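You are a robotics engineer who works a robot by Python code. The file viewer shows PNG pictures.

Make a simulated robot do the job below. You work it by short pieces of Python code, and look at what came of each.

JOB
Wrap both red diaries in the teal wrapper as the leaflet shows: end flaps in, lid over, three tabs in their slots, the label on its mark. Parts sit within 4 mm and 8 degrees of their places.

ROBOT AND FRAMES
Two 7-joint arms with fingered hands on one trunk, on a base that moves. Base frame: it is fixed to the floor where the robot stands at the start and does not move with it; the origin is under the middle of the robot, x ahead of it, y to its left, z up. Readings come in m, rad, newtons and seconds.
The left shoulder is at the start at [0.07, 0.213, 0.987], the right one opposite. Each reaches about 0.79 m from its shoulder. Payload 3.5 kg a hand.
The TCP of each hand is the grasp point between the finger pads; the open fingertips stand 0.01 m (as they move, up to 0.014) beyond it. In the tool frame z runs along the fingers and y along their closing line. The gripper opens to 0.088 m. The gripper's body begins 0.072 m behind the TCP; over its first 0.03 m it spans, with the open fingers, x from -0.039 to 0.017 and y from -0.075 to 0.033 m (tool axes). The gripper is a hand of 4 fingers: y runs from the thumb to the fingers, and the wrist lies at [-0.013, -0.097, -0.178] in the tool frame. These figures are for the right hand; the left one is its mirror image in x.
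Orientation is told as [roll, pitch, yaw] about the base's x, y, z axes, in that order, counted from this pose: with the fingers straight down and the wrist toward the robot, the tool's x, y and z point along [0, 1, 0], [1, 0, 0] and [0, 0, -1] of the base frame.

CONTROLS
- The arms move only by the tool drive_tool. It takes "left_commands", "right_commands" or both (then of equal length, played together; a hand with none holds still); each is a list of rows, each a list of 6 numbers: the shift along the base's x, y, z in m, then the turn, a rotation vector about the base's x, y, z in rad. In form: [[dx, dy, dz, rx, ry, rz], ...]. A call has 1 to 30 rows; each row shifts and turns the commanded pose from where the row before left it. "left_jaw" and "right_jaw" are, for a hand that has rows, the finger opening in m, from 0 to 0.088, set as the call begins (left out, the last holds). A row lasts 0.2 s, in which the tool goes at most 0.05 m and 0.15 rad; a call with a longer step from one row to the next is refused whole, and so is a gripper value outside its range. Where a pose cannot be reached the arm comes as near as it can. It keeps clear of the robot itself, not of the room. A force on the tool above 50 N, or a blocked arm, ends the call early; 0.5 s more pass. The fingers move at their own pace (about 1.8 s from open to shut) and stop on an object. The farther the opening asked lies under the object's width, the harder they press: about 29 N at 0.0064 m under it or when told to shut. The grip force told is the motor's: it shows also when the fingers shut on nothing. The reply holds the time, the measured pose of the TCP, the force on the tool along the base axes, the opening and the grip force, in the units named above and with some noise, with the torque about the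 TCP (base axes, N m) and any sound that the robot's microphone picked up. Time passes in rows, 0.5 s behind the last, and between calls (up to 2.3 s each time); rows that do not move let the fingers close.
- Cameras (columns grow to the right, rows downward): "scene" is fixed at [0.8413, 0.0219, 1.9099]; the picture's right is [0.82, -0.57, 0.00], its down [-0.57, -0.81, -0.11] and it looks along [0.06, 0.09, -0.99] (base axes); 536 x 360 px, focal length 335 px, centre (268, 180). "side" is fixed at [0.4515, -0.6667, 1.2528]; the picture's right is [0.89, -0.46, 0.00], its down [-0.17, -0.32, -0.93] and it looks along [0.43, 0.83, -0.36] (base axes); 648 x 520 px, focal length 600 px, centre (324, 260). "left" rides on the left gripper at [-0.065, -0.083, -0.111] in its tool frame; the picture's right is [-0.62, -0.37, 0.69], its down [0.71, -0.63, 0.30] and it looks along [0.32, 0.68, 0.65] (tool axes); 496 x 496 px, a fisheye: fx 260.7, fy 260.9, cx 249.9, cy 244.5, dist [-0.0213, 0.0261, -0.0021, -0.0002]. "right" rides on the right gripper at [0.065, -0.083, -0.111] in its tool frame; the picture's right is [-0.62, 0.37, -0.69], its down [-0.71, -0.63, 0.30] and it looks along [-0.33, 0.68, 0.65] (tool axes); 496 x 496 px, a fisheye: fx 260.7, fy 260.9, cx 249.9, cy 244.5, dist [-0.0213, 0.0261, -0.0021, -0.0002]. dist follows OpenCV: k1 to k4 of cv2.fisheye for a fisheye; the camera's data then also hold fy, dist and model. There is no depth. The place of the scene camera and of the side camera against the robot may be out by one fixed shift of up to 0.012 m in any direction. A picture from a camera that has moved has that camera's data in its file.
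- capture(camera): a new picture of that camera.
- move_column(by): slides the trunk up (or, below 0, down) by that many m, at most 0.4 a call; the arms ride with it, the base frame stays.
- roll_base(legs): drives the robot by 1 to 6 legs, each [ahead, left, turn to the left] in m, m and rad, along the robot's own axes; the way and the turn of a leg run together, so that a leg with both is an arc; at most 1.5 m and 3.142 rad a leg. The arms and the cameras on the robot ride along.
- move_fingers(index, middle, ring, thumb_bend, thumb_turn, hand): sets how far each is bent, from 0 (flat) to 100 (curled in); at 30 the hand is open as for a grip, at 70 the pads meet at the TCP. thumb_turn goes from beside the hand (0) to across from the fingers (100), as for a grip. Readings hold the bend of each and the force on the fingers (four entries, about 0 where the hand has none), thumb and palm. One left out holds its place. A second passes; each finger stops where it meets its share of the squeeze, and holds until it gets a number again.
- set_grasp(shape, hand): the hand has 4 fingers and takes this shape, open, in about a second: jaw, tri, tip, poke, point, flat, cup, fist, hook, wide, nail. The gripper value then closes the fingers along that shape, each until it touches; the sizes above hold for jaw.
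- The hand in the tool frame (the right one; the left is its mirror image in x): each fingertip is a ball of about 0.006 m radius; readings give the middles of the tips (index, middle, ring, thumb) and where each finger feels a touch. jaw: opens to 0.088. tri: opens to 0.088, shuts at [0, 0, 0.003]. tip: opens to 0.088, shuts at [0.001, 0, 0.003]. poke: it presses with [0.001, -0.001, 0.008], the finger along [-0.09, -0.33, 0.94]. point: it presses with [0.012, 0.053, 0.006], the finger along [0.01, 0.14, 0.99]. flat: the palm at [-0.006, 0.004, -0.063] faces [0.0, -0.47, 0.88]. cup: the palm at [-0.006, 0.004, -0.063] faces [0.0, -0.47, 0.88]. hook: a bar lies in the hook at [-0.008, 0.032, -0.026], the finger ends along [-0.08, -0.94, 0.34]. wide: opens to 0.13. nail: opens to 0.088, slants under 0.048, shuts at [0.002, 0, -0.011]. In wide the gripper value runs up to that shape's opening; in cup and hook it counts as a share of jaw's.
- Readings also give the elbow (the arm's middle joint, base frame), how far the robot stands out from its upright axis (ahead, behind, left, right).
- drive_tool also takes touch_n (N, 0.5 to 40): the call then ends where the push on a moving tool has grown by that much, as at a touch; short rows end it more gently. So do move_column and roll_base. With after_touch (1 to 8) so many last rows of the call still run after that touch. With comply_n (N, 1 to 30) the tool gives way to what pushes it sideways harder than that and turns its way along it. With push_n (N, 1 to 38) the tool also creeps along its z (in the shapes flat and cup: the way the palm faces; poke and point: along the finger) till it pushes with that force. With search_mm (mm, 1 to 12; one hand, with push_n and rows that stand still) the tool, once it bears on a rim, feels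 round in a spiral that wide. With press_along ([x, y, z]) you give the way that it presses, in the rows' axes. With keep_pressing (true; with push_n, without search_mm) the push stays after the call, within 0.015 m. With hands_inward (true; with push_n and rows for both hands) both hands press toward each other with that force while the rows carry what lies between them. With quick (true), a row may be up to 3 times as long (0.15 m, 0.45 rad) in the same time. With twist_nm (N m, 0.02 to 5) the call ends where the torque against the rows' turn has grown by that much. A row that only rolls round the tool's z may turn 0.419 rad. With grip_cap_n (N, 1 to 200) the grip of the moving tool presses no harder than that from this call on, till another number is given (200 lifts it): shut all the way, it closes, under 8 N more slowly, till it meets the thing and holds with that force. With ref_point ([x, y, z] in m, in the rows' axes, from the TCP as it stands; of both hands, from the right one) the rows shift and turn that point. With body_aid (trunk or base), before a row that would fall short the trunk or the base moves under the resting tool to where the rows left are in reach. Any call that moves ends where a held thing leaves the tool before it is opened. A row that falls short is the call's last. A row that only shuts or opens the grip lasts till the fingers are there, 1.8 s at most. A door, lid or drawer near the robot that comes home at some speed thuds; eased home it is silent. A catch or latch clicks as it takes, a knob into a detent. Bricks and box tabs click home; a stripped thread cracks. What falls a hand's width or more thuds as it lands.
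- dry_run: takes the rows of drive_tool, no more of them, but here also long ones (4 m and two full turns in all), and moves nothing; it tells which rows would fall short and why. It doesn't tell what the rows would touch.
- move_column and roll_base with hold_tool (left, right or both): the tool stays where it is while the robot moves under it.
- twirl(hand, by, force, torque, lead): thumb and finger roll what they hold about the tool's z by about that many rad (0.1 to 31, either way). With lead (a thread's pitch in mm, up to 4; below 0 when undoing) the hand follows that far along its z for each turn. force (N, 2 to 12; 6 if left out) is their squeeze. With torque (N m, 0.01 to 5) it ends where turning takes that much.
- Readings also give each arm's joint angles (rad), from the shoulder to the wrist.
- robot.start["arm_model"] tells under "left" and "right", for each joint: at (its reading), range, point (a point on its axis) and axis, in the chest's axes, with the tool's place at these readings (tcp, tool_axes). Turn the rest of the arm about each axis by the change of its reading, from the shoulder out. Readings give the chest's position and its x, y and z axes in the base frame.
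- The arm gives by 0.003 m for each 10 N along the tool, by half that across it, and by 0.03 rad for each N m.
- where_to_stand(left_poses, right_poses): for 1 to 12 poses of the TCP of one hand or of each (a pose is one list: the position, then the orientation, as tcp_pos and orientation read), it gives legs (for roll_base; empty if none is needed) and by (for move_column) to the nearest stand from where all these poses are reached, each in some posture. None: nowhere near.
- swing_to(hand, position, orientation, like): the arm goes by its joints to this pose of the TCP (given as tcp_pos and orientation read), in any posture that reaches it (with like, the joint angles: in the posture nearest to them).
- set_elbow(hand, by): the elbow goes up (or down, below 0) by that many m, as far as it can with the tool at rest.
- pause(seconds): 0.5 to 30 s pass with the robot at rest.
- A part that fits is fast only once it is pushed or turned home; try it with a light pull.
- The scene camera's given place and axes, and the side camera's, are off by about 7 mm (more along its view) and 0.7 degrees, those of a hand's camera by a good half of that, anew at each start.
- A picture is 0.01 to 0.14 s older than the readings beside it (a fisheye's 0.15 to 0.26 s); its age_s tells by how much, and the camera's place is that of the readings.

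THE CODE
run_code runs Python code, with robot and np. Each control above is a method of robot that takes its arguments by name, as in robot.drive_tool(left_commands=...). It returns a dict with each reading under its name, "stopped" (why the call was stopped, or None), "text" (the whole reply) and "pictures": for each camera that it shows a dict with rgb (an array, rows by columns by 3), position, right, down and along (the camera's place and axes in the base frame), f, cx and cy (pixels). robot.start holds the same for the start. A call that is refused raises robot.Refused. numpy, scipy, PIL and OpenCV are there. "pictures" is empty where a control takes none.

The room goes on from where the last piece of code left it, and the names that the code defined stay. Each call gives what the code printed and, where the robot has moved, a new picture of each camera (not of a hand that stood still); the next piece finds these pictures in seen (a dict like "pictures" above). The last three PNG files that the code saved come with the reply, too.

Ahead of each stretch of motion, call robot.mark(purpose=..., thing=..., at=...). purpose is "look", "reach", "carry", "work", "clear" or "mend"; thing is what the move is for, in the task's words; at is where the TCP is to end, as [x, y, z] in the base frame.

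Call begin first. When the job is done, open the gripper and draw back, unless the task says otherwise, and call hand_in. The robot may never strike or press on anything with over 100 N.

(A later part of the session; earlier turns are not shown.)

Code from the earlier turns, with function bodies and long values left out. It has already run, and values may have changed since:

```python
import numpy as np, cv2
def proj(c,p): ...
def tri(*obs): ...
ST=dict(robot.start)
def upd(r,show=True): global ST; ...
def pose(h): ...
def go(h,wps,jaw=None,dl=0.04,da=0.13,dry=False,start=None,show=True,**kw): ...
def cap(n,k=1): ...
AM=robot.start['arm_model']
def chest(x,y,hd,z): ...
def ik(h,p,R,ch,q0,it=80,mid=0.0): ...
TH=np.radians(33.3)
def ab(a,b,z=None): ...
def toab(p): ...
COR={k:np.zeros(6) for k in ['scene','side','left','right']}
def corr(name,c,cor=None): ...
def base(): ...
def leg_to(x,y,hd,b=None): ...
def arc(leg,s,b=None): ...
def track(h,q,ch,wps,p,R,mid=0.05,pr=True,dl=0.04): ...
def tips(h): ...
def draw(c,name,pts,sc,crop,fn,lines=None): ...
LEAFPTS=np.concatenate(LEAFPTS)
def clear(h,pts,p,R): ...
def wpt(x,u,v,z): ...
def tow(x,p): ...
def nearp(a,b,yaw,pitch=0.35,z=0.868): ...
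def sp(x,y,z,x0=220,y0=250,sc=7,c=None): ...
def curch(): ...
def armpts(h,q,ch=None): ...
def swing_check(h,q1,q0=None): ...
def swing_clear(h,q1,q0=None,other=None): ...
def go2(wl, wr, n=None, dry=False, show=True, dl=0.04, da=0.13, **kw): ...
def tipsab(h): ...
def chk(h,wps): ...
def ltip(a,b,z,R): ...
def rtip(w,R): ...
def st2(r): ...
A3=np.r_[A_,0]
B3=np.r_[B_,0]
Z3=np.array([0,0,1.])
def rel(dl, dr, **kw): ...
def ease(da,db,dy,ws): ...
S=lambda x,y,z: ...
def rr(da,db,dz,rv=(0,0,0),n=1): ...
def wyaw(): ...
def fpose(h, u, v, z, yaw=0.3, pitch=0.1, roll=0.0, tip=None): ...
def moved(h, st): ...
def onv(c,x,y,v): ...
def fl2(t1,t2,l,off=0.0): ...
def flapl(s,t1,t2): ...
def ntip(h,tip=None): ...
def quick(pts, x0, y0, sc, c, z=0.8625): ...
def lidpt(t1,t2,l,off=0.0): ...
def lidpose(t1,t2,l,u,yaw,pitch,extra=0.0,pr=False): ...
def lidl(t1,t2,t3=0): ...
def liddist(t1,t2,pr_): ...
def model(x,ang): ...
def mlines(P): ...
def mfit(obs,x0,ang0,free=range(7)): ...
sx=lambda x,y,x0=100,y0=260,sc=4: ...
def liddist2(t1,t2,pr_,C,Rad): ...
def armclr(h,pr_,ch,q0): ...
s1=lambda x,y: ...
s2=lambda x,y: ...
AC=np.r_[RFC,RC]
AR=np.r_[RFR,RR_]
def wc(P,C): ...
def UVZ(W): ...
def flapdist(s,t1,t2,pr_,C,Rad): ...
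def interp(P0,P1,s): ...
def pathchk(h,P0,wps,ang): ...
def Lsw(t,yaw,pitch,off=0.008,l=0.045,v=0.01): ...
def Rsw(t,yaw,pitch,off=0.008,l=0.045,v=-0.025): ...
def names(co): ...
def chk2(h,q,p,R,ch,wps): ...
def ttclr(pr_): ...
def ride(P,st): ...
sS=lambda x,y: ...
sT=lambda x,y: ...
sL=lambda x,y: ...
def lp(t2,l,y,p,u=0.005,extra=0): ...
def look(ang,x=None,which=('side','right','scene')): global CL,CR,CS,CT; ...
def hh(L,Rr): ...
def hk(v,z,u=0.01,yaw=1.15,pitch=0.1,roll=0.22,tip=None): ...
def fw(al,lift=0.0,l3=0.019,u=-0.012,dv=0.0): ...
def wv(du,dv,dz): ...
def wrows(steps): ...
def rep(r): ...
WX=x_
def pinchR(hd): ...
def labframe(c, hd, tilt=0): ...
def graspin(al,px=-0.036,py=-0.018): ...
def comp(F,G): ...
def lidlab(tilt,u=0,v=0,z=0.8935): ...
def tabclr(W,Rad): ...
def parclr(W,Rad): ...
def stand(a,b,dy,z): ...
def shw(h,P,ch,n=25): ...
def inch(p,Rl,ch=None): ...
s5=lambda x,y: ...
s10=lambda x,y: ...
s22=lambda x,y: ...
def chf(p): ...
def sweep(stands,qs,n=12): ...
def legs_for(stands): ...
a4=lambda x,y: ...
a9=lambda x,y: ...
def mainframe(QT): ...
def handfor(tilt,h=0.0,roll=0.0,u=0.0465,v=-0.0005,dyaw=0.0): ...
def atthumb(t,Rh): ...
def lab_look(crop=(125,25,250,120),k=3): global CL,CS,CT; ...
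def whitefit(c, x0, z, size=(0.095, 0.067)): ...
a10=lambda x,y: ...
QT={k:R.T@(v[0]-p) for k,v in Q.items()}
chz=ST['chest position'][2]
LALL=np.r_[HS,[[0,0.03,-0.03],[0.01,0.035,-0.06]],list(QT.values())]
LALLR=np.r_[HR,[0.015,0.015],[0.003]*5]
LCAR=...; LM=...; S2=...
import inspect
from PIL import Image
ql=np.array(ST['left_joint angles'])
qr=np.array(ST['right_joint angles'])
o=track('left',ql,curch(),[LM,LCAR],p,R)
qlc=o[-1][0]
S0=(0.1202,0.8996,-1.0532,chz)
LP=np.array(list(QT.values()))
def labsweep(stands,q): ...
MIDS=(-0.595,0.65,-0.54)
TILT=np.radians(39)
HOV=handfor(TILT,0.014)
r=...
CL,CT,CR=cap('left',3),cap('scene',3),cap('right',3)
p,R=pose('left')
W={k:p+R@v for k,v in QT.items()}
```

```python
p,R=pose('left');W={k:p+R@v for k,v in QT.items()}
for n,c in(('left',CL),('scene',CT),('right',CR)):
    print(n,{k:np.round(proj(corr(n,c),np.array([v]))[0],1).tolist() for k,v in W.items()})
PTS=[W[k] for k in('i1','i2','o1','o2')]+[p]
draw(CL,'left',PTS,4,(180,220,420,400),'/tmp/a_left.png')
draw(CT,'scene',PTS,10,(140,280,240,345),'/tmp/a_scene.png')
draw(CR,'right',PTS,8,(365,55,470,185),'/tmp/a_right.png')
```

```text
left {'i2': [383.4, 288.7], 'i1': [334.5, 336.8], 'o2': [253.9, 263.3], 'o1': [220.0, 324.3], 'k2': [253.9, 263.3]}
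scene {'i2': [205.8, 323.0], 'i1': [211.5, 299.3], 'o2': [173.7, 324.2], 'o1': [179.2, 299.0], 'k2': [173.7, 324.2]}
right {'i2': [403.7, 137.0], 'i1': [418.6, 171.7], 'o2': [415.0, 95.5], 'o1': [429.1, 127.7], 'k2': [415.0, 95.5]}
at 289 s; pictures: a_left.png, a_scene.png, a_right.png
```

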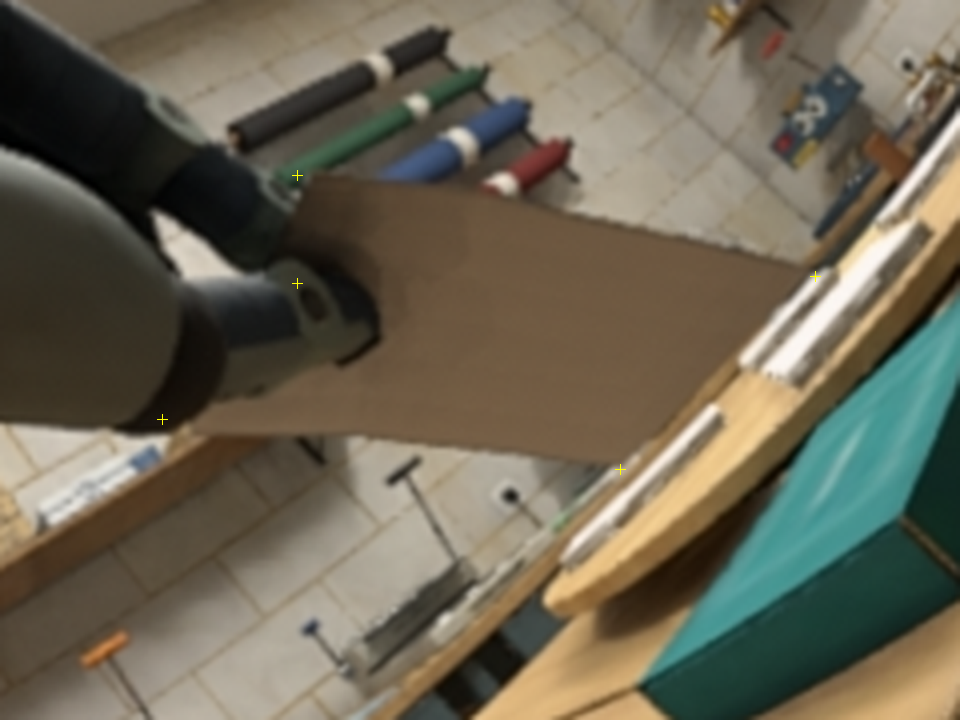

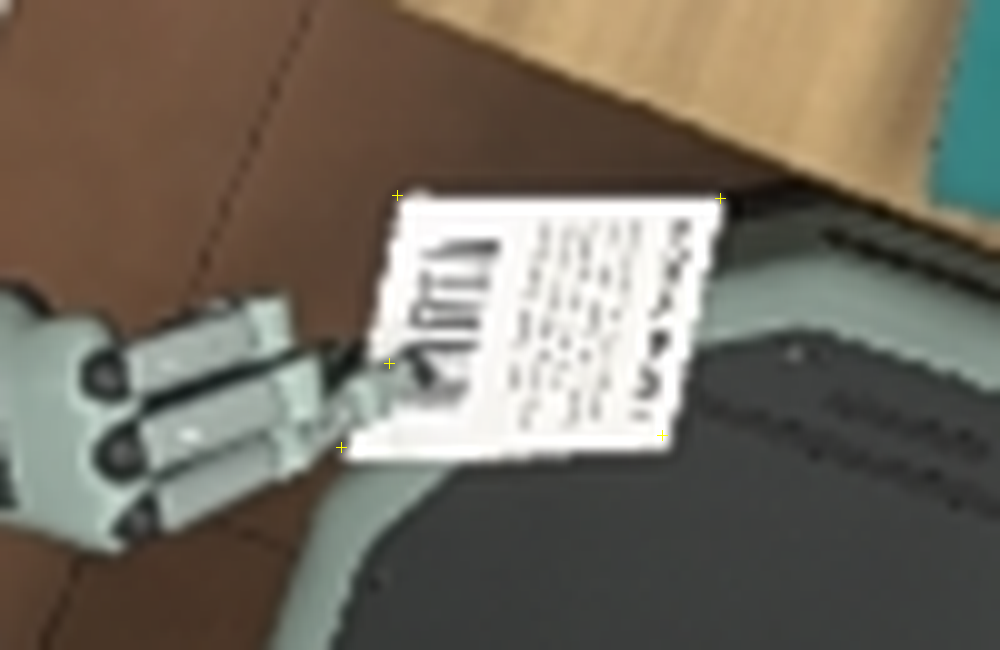

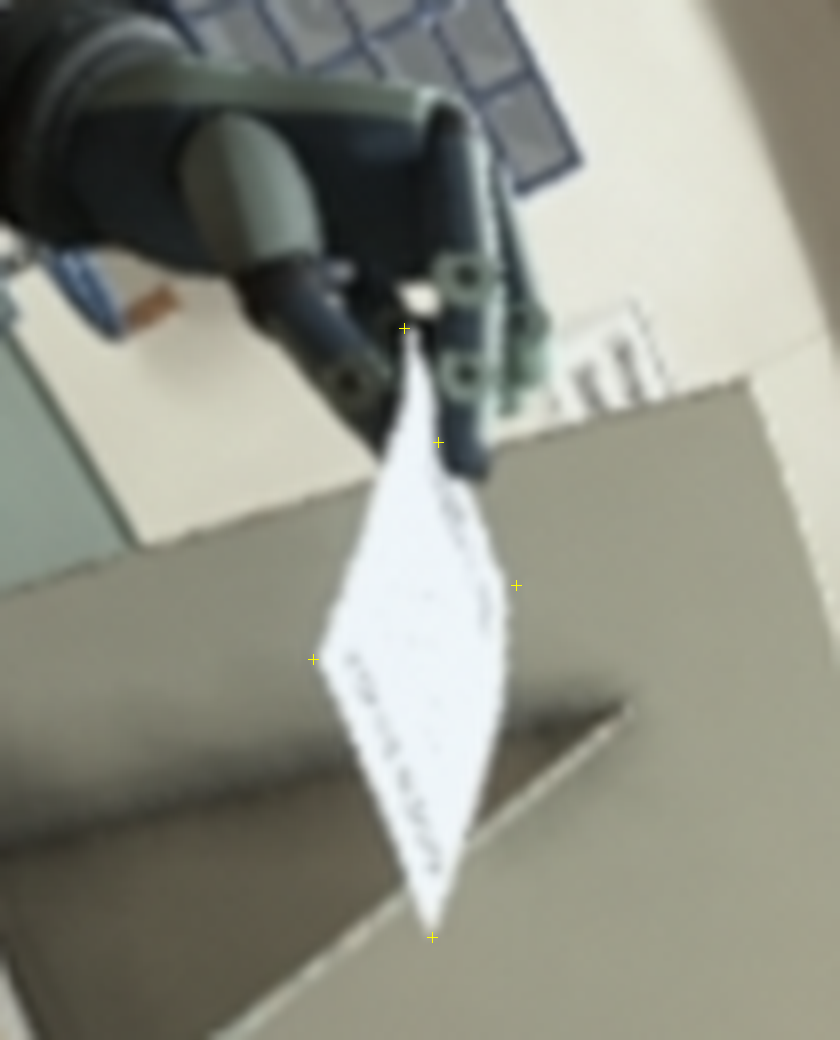

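```python
HOV=handfor(TILT,0.02)
pl,Rl=pose('left');pr0,Rr0=pose('right')
RWAIT=fpose('right',0.105,0.005,0.94,1.25,0.25)
RUP=(pr0+0.13*Z3-0.03*B3+0.07*A3,interp((pr0,Rr0),RWAIT,0.5)[1]) if 'interp' in globals() else None
print(toab(pr0),toab(RUP[0]),RUP[0][2],toab(RWAIT[0]),RWAIT[0][2],toab(pl),toab(HOV[0]),HOV[0][2])
```

```text
[-0.1597 -0.1366] [-0.0897 -0.1666] 0.9383 [ 0.0551 -0.2248] 0.9468771078575102 [-0.0589  0.1606] [ 0.0551 -0.0136] 0.9685274801125006
at 289 s; pictures: none, as the robot has not moved
```

```python
def sim2(wl,wr,n,ql=None,qr=None,pl=None,pr=None,verbose=True):
    ch=curch();Q={'left':np.array(ST['left_joint angles']) if ql is None else ql,'right':np.array(ST['right_joint angles']) if qr is None else qr}
    P={'left':pl or pose('left'),'right':pr or pose('right')}
    for a,b,k in zip(wl,wr,n):
        T={'left':a or P['left'],'right':b or P['right']};res={}
        for s in np.linspace(0,1,k+1)[1:]:
            cur={}
            for h in Q:
                p,R=interp(P[h],T[h],s);cur[h]=(p,R);Q[h],e,pts=ik(h,p,R,ch,Q[h],25,0)
                C,Rad=(LALL,LALLR) if h=='left' else (AC,AR)
                W=np.r_[p+C@R.T,np.linspace(pts[3],pts[5],5)];Rr=np.r_[Rad,[0.05]*5]
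                rg=np.array(AM[h]['range'])
                for k_,v in(('err',-e),('marg',np.min(np.minimum(Q[h]-rg[:,0],rg[:,1]-Q[h]))),('tab',tabclr(W,Rr).min()),('par',parclr(W,Rr).min()),('leaf',(np.linalg.norm(W[:,None]-LEAFPTS[None],axis=2).min(1)-Rr).min())):
                    res.setdefault(h[0]+k_,[]).append(v)
            res.setdefault('tt',[]).append(ttclr(cur['right'])[0]);res.setdefault('hh',[]).append(hh(cur['left'],cur['right'])[0])
        if verbose: print({k:round(float(min(v)),3) for k,v in res.items()},Q['left'].round(2),Q['right'].round(2))
        P=T
    return Q
RUP=(pr0+0.14*Z3-0.03*B3+0.05*A3,interp((pr0,Rr0),RWAIT,0.5)[1])
LM2=interp((pl,Rl),HOV,0.55);LM2=(LM2[0]+0.012*Z3-0.015*A3,LM2[1])
Q=sim2([LM2,HOV],[RUP,RWAIT],[5,5])
go2([LM2,HOV],[RUP,RWAIT],n=[5,5],dry=True)
print(LALL.round(3),LALLR)
```

```text
{'lerr': -0.0, 'lmarg': 0.334, 'ltab': 0.079, 'lpar': 0.047, 'lleaf': 0.095, 'rerr': -0.0, 'rmarg': 0.13, 'rtab': 0.08, 'rpar': 0.095, 'rleaf': 0.354, 'tt': 0.171, 'hh': 0.125} [ 0.85  1.04  1.79  2.09 -0.4  -0.23 -2.11] [ 2.8   0.36 -0.17  2.31 -0.36 -0.44 -1.49]
{'lerr': -0.0, 'lmarg': 0.481, 'ltab': 0.034, 'lpar': 0.017, 'lleaf': 0.099, 'rerr': -0.0, 'rmarg': 0.238, 'rtab': 0.073, 'rpar': 0.043, 'rleaf': 0.355, 'tt': 0.03, 'hh': 0.108} [ 0.91  0.67  1.77  1.75 -0.35 -0.21 -2.14] [ 2.4   0.29 -0.04  1.53 -0.31 -0.83 -1.35]
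10 every row is in reach
left fingertips at the last pose, as now bent (base frame): [[0.693, -0.158, 0.971], [0.652, -0.131, 0.981], [0.652, -0.116, 0.983], [0.69, -0.155, 0.963]]
right fingertips at the last pose, as now bent (base frame): [[0.765, -0.259, 0.945], [0.777, -0.242, 0.942], [0.797, -0.24, 0.947], [0.752, -0.292, 0.974]]
[[ 0.    -0.007  0.003]
 [ 0.    -0.011 -0.017]
 [ 0.    -0.018 -0.042]
 [-0.005 -0.027 -0.07 ]
 [ 0.008 -0.058 -0.125]
 [-0.068 -0.088 -0.116]
 [ 0.013 -0.097 -0.178]
 [ 0.     0.03  -0.03 ]
 [ 0.01   0.035 -0.06 ]
 [-0.05  -0.029  0.069]
 [ 0.009 -0.024  0.095]
 [-0.017  0.001 -0.015]
 [ 0.043  0.007  0.009]
 [-0.017  0.001 -0.015]] [0.007 0.009 0.011 0.017 0.037 0.027 0.045 0.015 0.015 0.003 0.003 0.003 0.003 0.003]
at 289 s; pictures: scene, side
```

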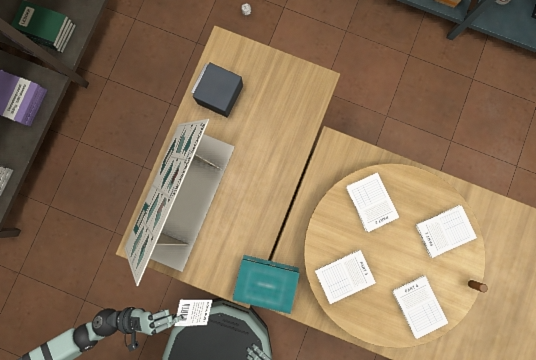

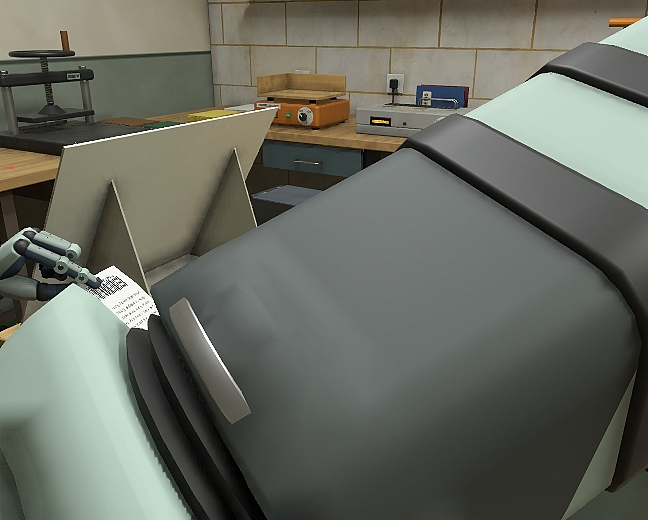

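```python
robot.mark(purpose='carry',thing='label',at=[float(x) for x in HOV[0]])
r=go2([LM2,HOV],[RUP,RWAIT],n=[5,6])
CL,CT,CR,CS=cap('left',3),cap('scene',4),cap('right',3),cap('side',2)
def lidlines(x=None):
    x=WX if x is None else x
    lid=[wpt(x,u,v,0.8935) for u,v in((-0.08775,-0.06125),(0.08775,-0.06125),(0.08775,0.06125),(-0.08775,0.06125),(-0.08775,-0.06125))]
    tg=[wpt(x,u-0.001,v-0.0005,0.8935) for u,v in((-0.0475,-0.033),(0.0475,-0.033),(0.0475,0.033),(-0.0475,0.033),(-0.0475,-0.033))]
    return [lid,tg]
p,R=pose('left');W={k:p+R@v for k,v in QT.items()};PTS=[W[k] for k in('i1','i2','o1','o2')]+[p]
draw(CL,'left',PTS,4,(200,200,460,440),'/tmp/a_left.png',lidlines())
draw(CT,'scene',PTS,10,(215,240,315,325),'/tmp/a_scene.png',lidlines())
draw(CR,'right',PTS,4,(160,60,420,300),'/tmp/a_right.png',lidlines())
```

```text
t 291.9 stopped: None
  L [ 0.688  -0.154   0.9684] [ 0.196 -1.207 -0.617] F [0.0, 0.8, 0.0] w 0.0 g 2.8 ff [2.7, 0.1, 0.0, 0.0, 2.8, 0.0]
  R [ 0.8032 -0.3282  0.948 ] [0.003 0.246 1.978] F [-1.4, -0.9, 0.7] w 0.0001 g 0.1 ff [0.0, 0.0, 0.0, 0.1, 0.0, 0.0]
   ["left joints allow a turn about the tool's z of: [2.443, -2.967]", "right joints allow a turn about the tool's z of: [2.793, -2.793]"]
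at 292 s; pictures: scene, right, left, side, a_left.png, a_scene.png, a_right.png
```

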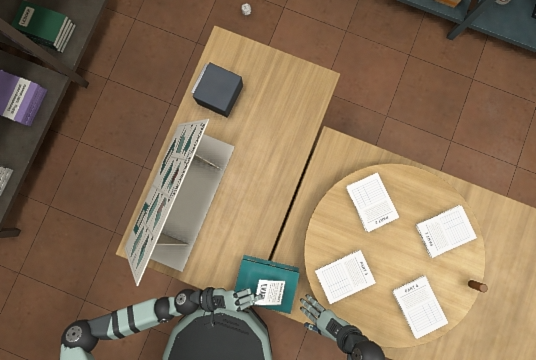

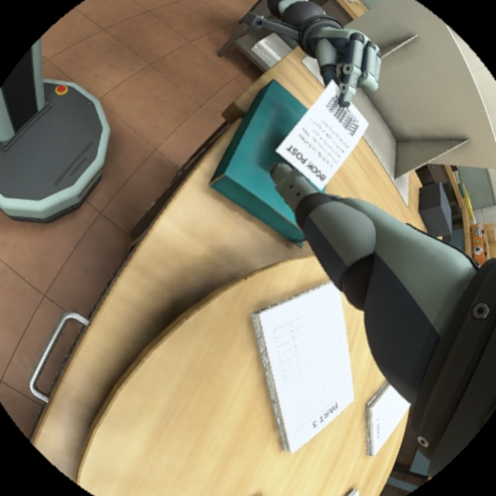

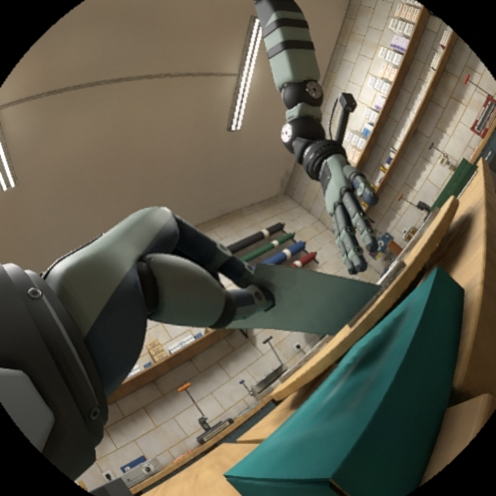

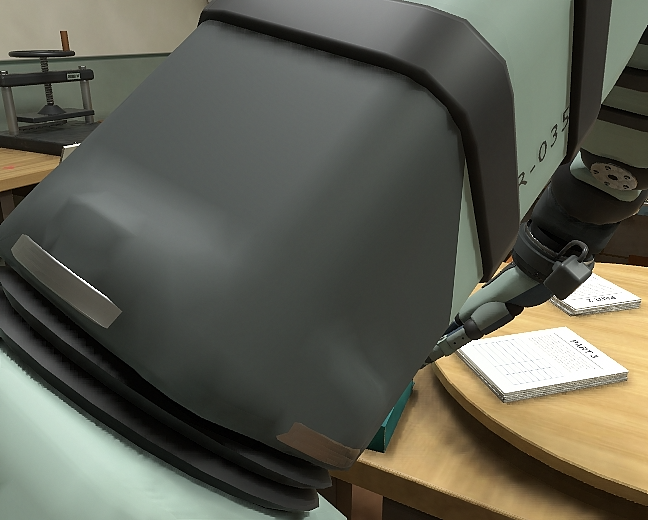

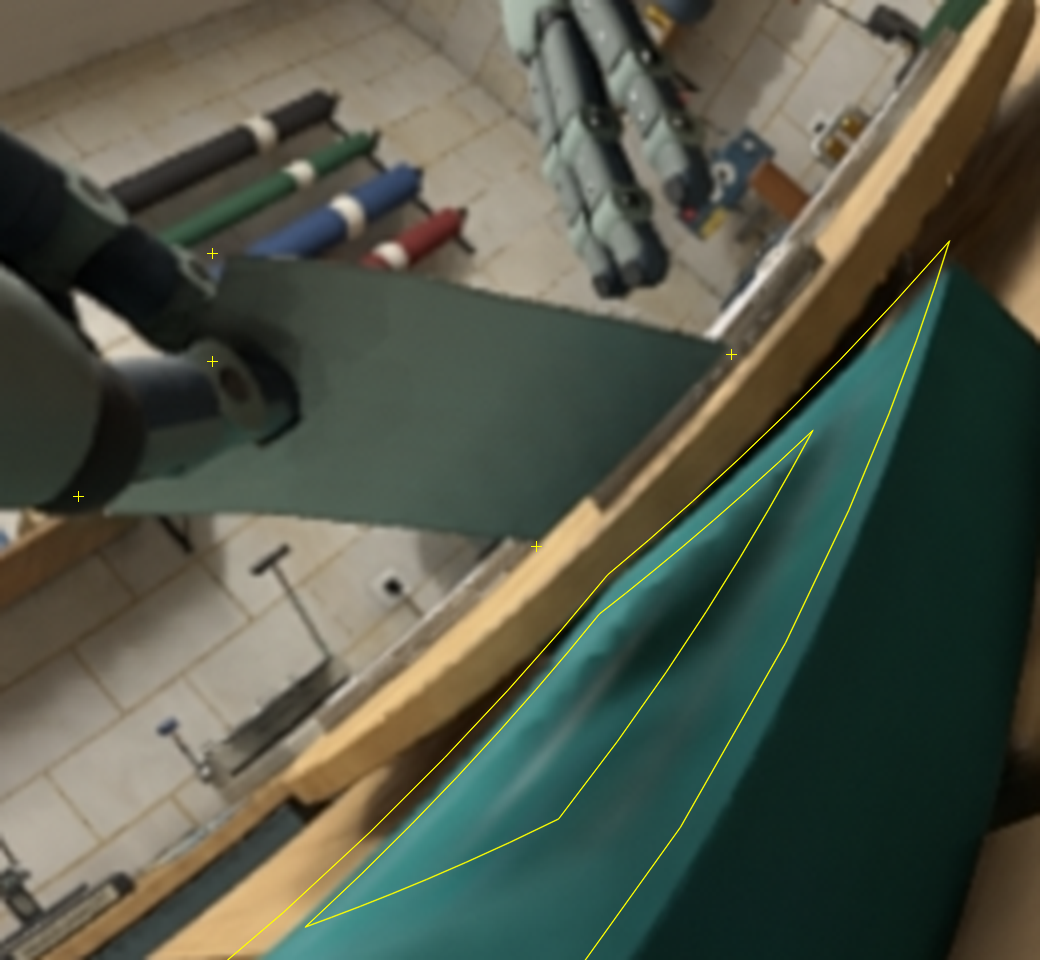

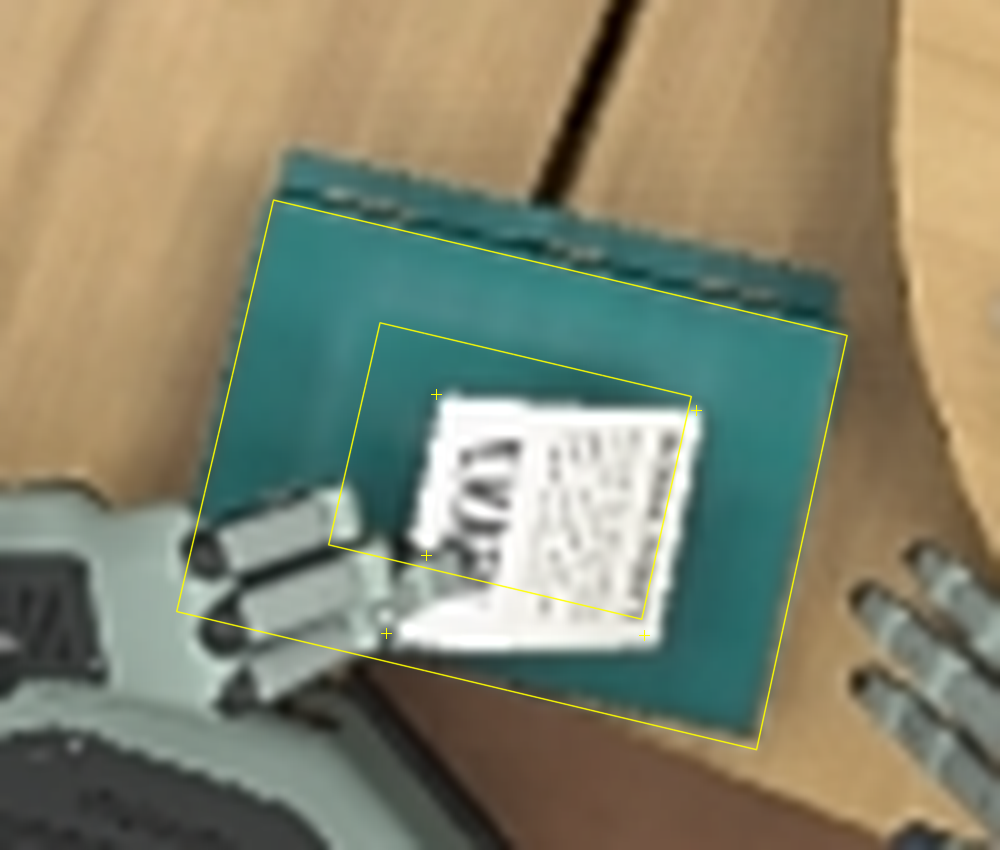

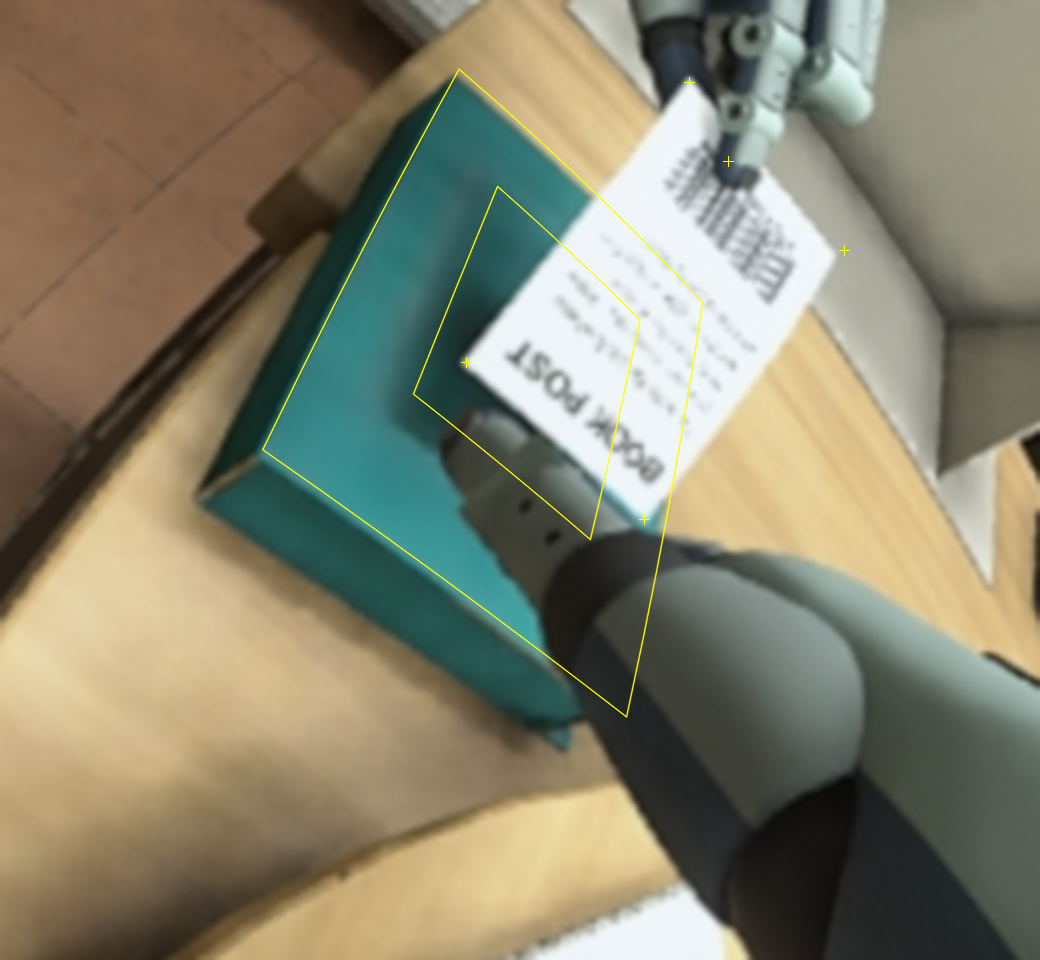

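```python
def zoom(c,crop,sc,fn,pts=None,gam=1.0):
    img=c['rgb'][crop[1]:crop[3],crop[0]:crop[2]]
    img=(255*(img/255.)**gam).astype(np.uint8)
    img=np.array(Image.fromarray(img).resize((img.shape[1]*sc,img.shape[0]*sc),Image.BICUBIC))
    for u in ([] if pts is None else pts):
        q=(np.array(u)+0.5-np.array(crop[:2]))*sc;cv2.circle(img,(int(q[0]),int(q[1])),2,(255,0,0),-1)
    Image.fromarray(img).save(fn)
CL,CT,CR=cap('left',6),cap('scene',8),cap('right',6)
zoom(CR,(200,70,380,255),6,'/tmp/a_right.png',gam=0.8)
zoom(CL,(215,240,475,496),4,'/tmp/a_left.png',gam=0.7)
zoom(CT,(225,248,305,320),14,'/tmp/a_scene.png')
```

```text
at 292 s; pictures: a_right.png, a_left.png, a_scene.png
```

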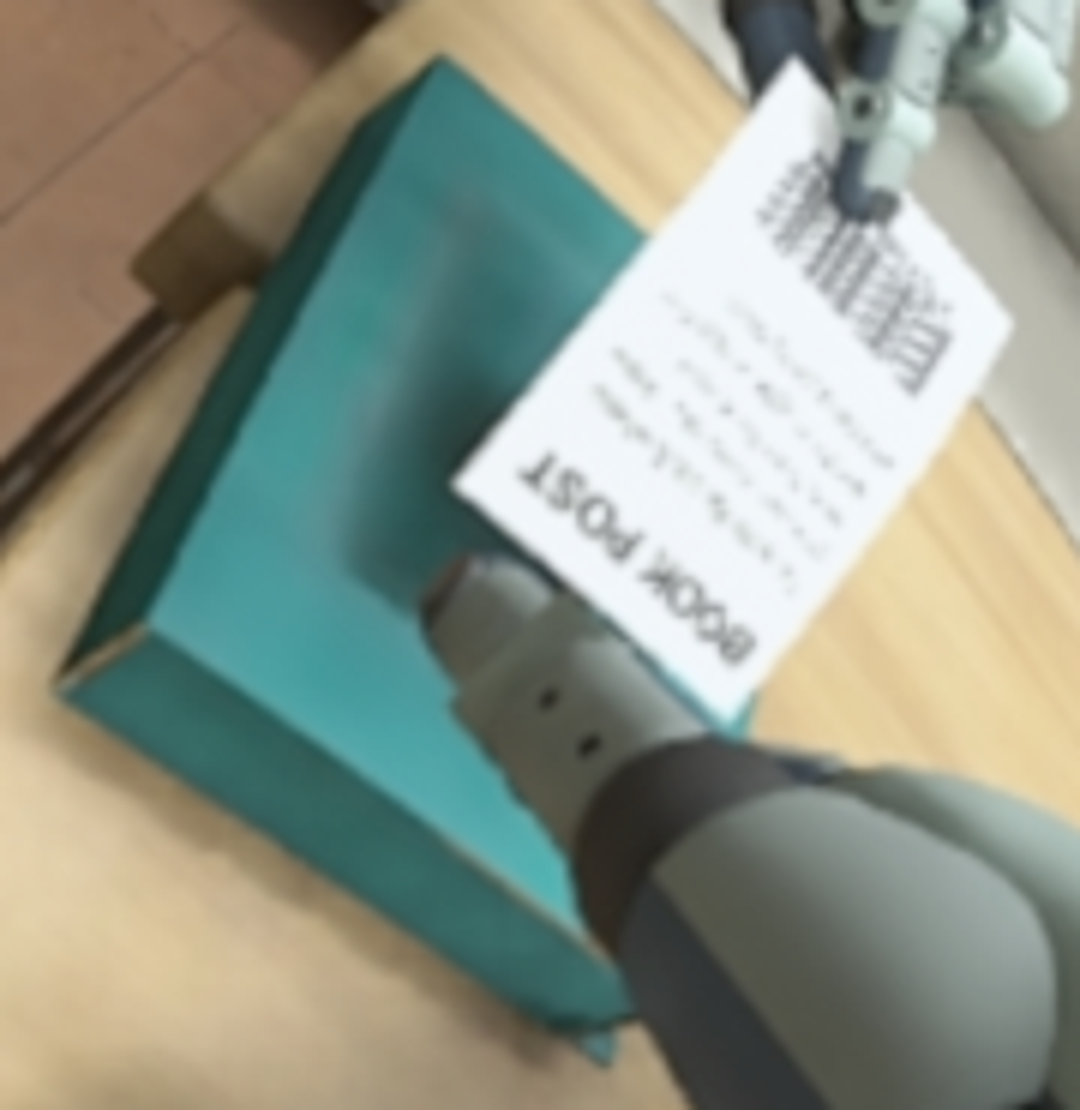

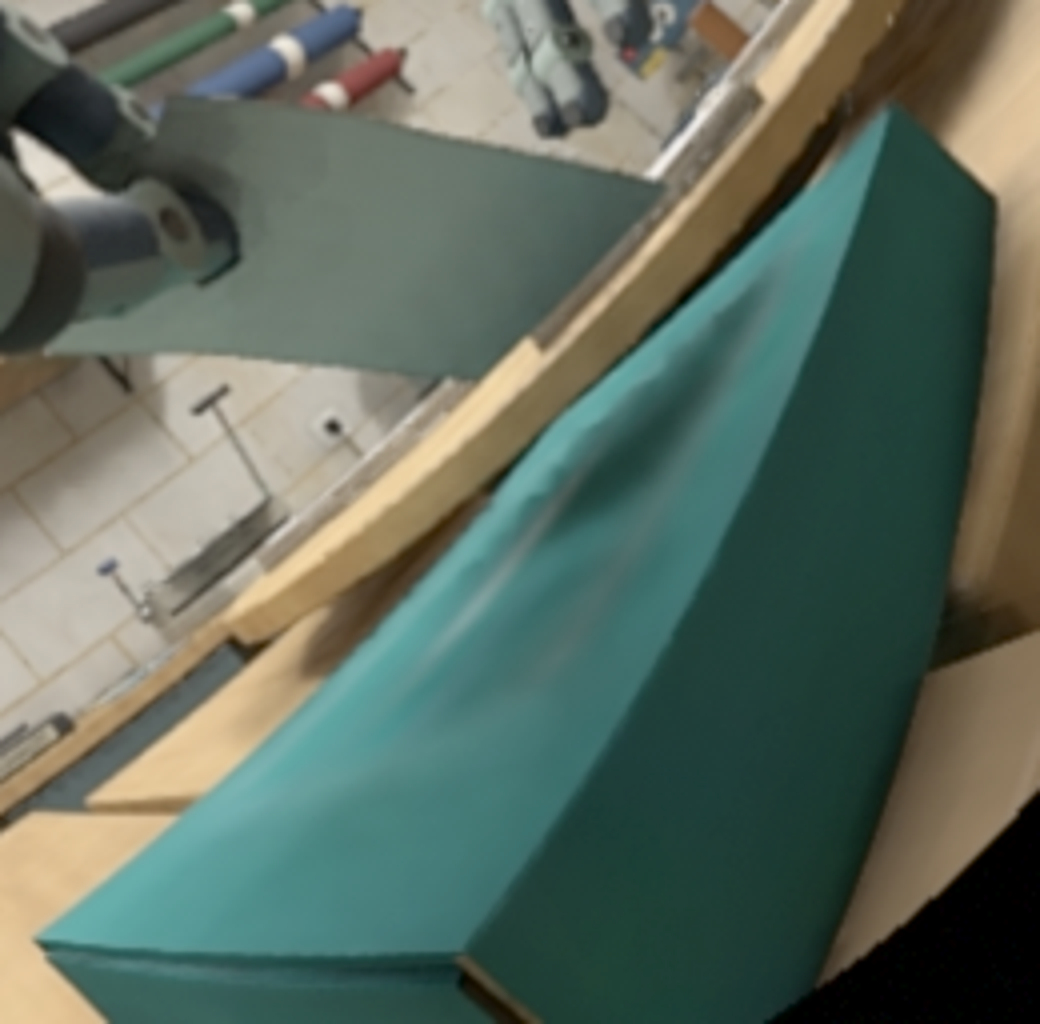

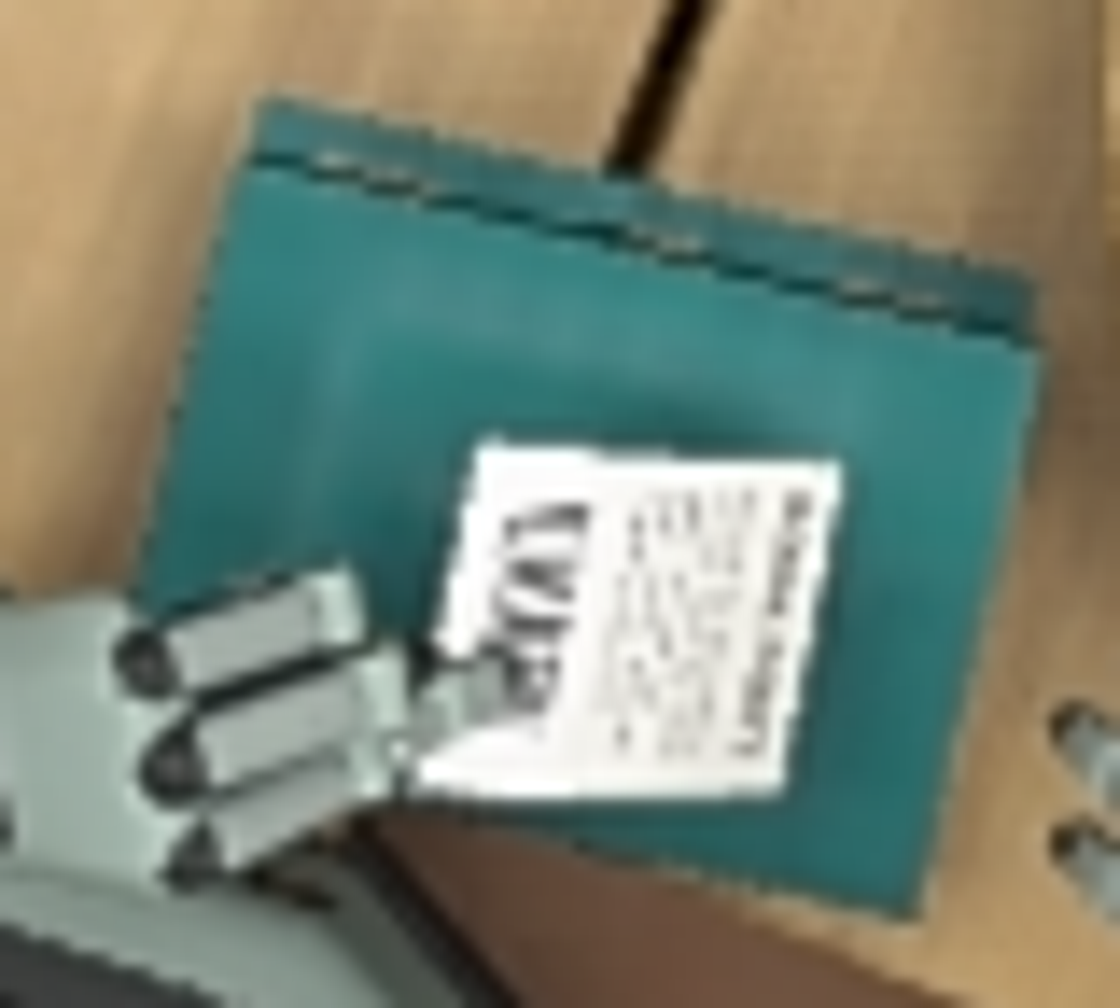

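```python
from scipy.optimize import least_squares
def zp(X,Y,crop,sc): return np.array([X/sc+crop[0]-0.5,Y/sc+crop[1]-0.5])
def bundle(cams,obs,edge=(),pri=None,L0=None,verbose=True):
    # obs: (cam,name,px); edge: (cam,(name,name),px). Lid frame: u right, v toward robot, z above lid
    names=list(cams);labs=sorted({o[1] for o in obs if o[1][0] in'iokm'})
    def unpack(x):
        X=np.array(WX,float)+np.r_[x[0],x[1],x[2]];z=0.8935+x[3];hw,hd=0.08775+x[4],0.06125+x[5]
        P={'NL':wpt(X,-hw,hd,z),'NR':wpt(X,hw,hd,z),'FL':wpt(X,-hw,-hd,z),'FR':wpt(X,hw,-hd,z),'NRb':wpt(X,hw,hd,z-0.0325)}
        for i,k in enumerate(labs): u,v,h=x[6+6*len(names)+3*i:][:3];P[k]=wpt(X,u,v,z+h)
        C={n:corr(n,cams[n],{n:COR[n]+x[6+6*i:12+6*i]}) for i,n in enumerate(names)}
        return P,C
    def f(x):
        P,C=unpack(x);r=[]
        for n,k,px in obs: r+=list((proj(C[n],P[k])-px)/(0.4 if n=='scene' else 0.6))
        for n,(k0,k1),px in edge:
            q=proj(C[n],np.linspace(P[k0],P[k1],60));i=np.clip(np.linalg.norm(q-px,axis=1).argmin(),1,58);t=q[i+1]-q[i-1];t/=np.linalg.norm(t);d=px-q[i];r.append((d[0]*t[1]-d[1]*t[0])/(0.4 if n=='scene' else 0.6))
        r+=list(x[:6]/[.004,.004,.02,.002,.0012,.0012])
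        for i,n in enumerate(names): r+=list(x[6+6*i:12+6*i]/([.002]*3+[.005]*3))
        for i,k in enumerate(labs):
            if pri and k in pri: r.append((x[6+6*len(names)+3*i+2]-pri[k][0])/pri[k][1])
        return np.array(r)
    p,R=pose('left');x0=np.r_[np.zeros(6+6*len(names)),np.concatenate([(L0[k] if L0 else UVZ(np.array([p+R@QT[k]]))[0]-[0,0,0.8935]) for k in labs])]
    s=least_squares(f,x0,x_scale=0.001);x=s.x;sd=np.sqrt(np.diag(np.linalg.pinv(s.jac.T@s.jac)))
    L={k:x[6+6*len(names)+3*i:][:3] for i,k in enumerate(labs)}
    if verbose:
        print('cost',round(s.cost,1),'lid',(x[:6]*1000).round(1))
        for i,n in enumerate(names): print(n,(x[6+6*i:12+6*i]*1000).round(1))
        for i,k in enumerate(labs): print(k,(L[k]*1000).round(1),'+-',(sd[6+6*len(names)+3*i:][:3]*1000).round(1),'start',(x0[6+6*len(names)+3*i:][:3]*1000).round(1))
        print(np.round(s.fun[:2*len(obs)+len(edge)],1))
    return L,x,unpack(x)
zr=lambda X,Y:zp(X,Y,(200,70),6);zl=lambda X,Y:zp(X,Y,(215,240),4);zs=lambda X,Y:zp(X,Y,(225,248),14)
obs=[('right','NL',zr(443,55)),('right','NR',zr(148,625)),('right','NRb',zr(58,688)),('right','i2',zr(450,485)),('right','i1',zr(727,730)),('right','o2',zr(795,55)),('right','o1',zr(1015,322)),
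('left','NR',zl(890,103)),('left','NL',zl(461,953)),('left','FL',zl(38,940)),('left','NRb',zl(996,200)),('left','i2',zl(668,184)),('left','i1',zl(478,380)),('left','o2',zl(170,97)),
('scene','FL',zs(243,165)),('scene','FR',zs(1045,350)),('scene','NR',zs(918,917)),('scene','i1',zs(843,463)),('scene','i2',zs(781,795)),('scene','o1',zs(479,442)),('scene','o2',zs(408,788))]
edge=[('right',('NR','FR'),zr(590,945)),('right',('NL','FL'),zr(645,237)),('right',('FL','FR'),zr(750,720)),('scene',('NL','FL'),zs(143,570)),('scene',('NL','NR'),zs(620,848))]
L,x,(P,C)=bundle({'right':CR,'left':CL,'scene':CT},obs,edge)
print('width',np.linalg.norm(L['i1']-L['i2']),np.linalg.norm(L['o1']-L['o2']),'len',np.linalg.norm(L['i1']-L['o1']),np.linalg.norm(L['i2']-L['o2']))
```

```text
cost 27.4 lid [ 2.2  0.1  5.5 -3.   0.3 -0.5]
right [ 0.6  1.2 -0.2 -1.3  0.8 -0.4]
left [-1.7 -2.6 -0.9 -3.   7.8 11.9]
scene [ 0.2 -0.4 -0.3  0.3  1.7  3.1]
i1 [ 50.  -33.   24.1] +- [0.6 0.6 0.6] start [ 47.1 -33.4  20.1]
i2 [50.3 34.2 24.7] +- [0.7 0.5 0.5] start [46.7 31.9 20. ]
o1 [-27.1 -31.1  82.6] +- [1.1 0.9 1. ] start [-28.9 -32.9  81.6]
o2 [-25.   35.2  83.5] +- [0.7 0.6 0.6] start [-27.5  32.4  79.7]
[ 1.1 -0.5  0.5 -1.  -2.1  2.   1.3  0.1  0.5 -0.6 -1.3  1.   0.   0.  -0.8 -1.4 -0.1 -0.6 -0.3  0.3  0.8  3.1  1.3 -0.6  0.4  0.3 -0.8 -0.5 -0.3 -0.9 -0.1
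  0.2 -0.   1.3  0.8 -0.  -0.8 -1.2 -0.   0.   0.4 -0.3 -0.5 -0.5  0.5  0.2  0.8]
width 0.06716378837229581 0.06634990365856949 len 0.09670377285204616 0.095570630799876
at 292 s; pictures: none, as the robot has not moved
```

```python
WX0=np.array(WX,float).copy()
WX=WX0+x[:3];ZL=0.8935+x[3];print(WX,np.degrees(WX[2]),ZL)
U3=wpt(WX,1,0,0)-wpt(WX,0,0,0);V3=wpt(WX,0,1,0)-wpt(WX,0,0,0)
def uv(du,dv,dz): return du*U3+dv*V3+dz*Z3
p,R=pose('left')
pt=p+uv(-0.003,-0.001,-0.0245)
W=pt+LALL@R.T
print(np.c_[UVZ(W),tabclr(W,LALLR),parclr(W,LALLR)].round(3))
q,e,pts=ik('left',pt,R,curch(),np.array(ST['left_joint angles']),25,0)
F=np.linspace(pts[3],pts[5],6);print(np.c_[[toab(f) for f in F],F[:,2],tabclr(F,0.045)].round(3))
print('tool axes in u,v,z',np.array([U3,V3,Z3])@R)
print('tips',UVZ(np.array(tips('left'))) if callable(tips) else None)
```

```text
[ 0.0716 -0.0335  1.432 ] 82.045089929663 0.8905068635156105
[[-0.025  0.012  0.936  0.068  0.036]
 [-0.043  0.02   0.94   0.07   0.037]
 [-0.067  0.031  0.942  0.07   0.037]
 [-0.091  0.047  0.943  0.065  0.032]
 [-0.154  0.06   0.934  0.036  0.039]
 [-0.126  0.128  0.897  0.04   0.049]
 [-0.214  0.08   0.916  0.014  0.084]
 [-0.04   0.022  0.982  0.106  0.074]
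 [-0.067  0.024  0.998  0.122  0.09 ]
 [ 0.044  0.033  0.889  0.025 -0.003]
 [ 0.044 -0.032  0.889  0.025 -0.003]
 [-0.031  0.034  0.949  0.085  0.052]
 [-0.032 -0.032  0.951  0.087  0.054]
 [-0.031  0.034  0.949  0.085  0.052]]
[[-0.224  0.387  0.962  0.185]
 [-0.186  0.343  0.953  0.148]
 [-0.149  0.299  0.944  0.111]
 [-0.112  0.255  0.935  0.076]
 [-0.075  0.211  0.925  0.042]
 [-0.037  0.167  0.916  0.014]]
tool axes in u,v,z [[-0.4043  0.3461  0.8466]
 [-0.912  -0.0824 -0.4018]
 [ 0.0693  0.9346 -0.349 ]]
tips [[-0.0161  0.0116  0.9714]
 [-0.0631  0.0252  0.9815]
 [-0.0745  0.0145  0.9837]
 [-0.0207  0.0121  0.9639]]
at 292 s; pictures: none, as the robot has not moved
```

```python
d=uv(-0.003,-0.001,-0.0215)
robot.mark(purpose='carry',thing='label',at=[float(v) for v in p+d])
r=upd(robot.drive_tool(left_commands=[[float(v) for v in np.r_[d*k,0,0,0]] for k in(0.3,0.3,0.25,0.15)],touch_n=5))
CL,CT,CR=cap('left',6),cap('scene',8),cap('right',6)
zoom(CR,(200,70,380,255),6,'/tmp/a_right.png',gam=0.8)
zoom(CL,(195,220,455,476),4,'/tmp/a_left.png',gam=0.7)
zoom(CT,(225,248,305,320),14,'/tmp/a_scene.png')
```

```text
t 294.1 stopped: None
  L [ 0.6859 -0.1512  0.9474] [ 0.196 -1.207 -0.617] F [0.7, 0.3, -0.6] w 0.0 g 3.2 ff [2.8, 0.0, 0.0, 0.0, 2.8, 0.0]
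  R [ 0.8029 -0.328   0.9482] [0.003 0.246 1.978] F [-0.7, -0.3, 0.2] w 0.0001 g 0.0 ff [0.1, 0.1, 0.1, 0.0, 0.0, 0.0]
   ["left joints allow a turn about the tool's z of: [2.443, -2.967]"]
at 294 s; pictures: scene, left, side, a_right.png, a_left.png, a_scene.png
```

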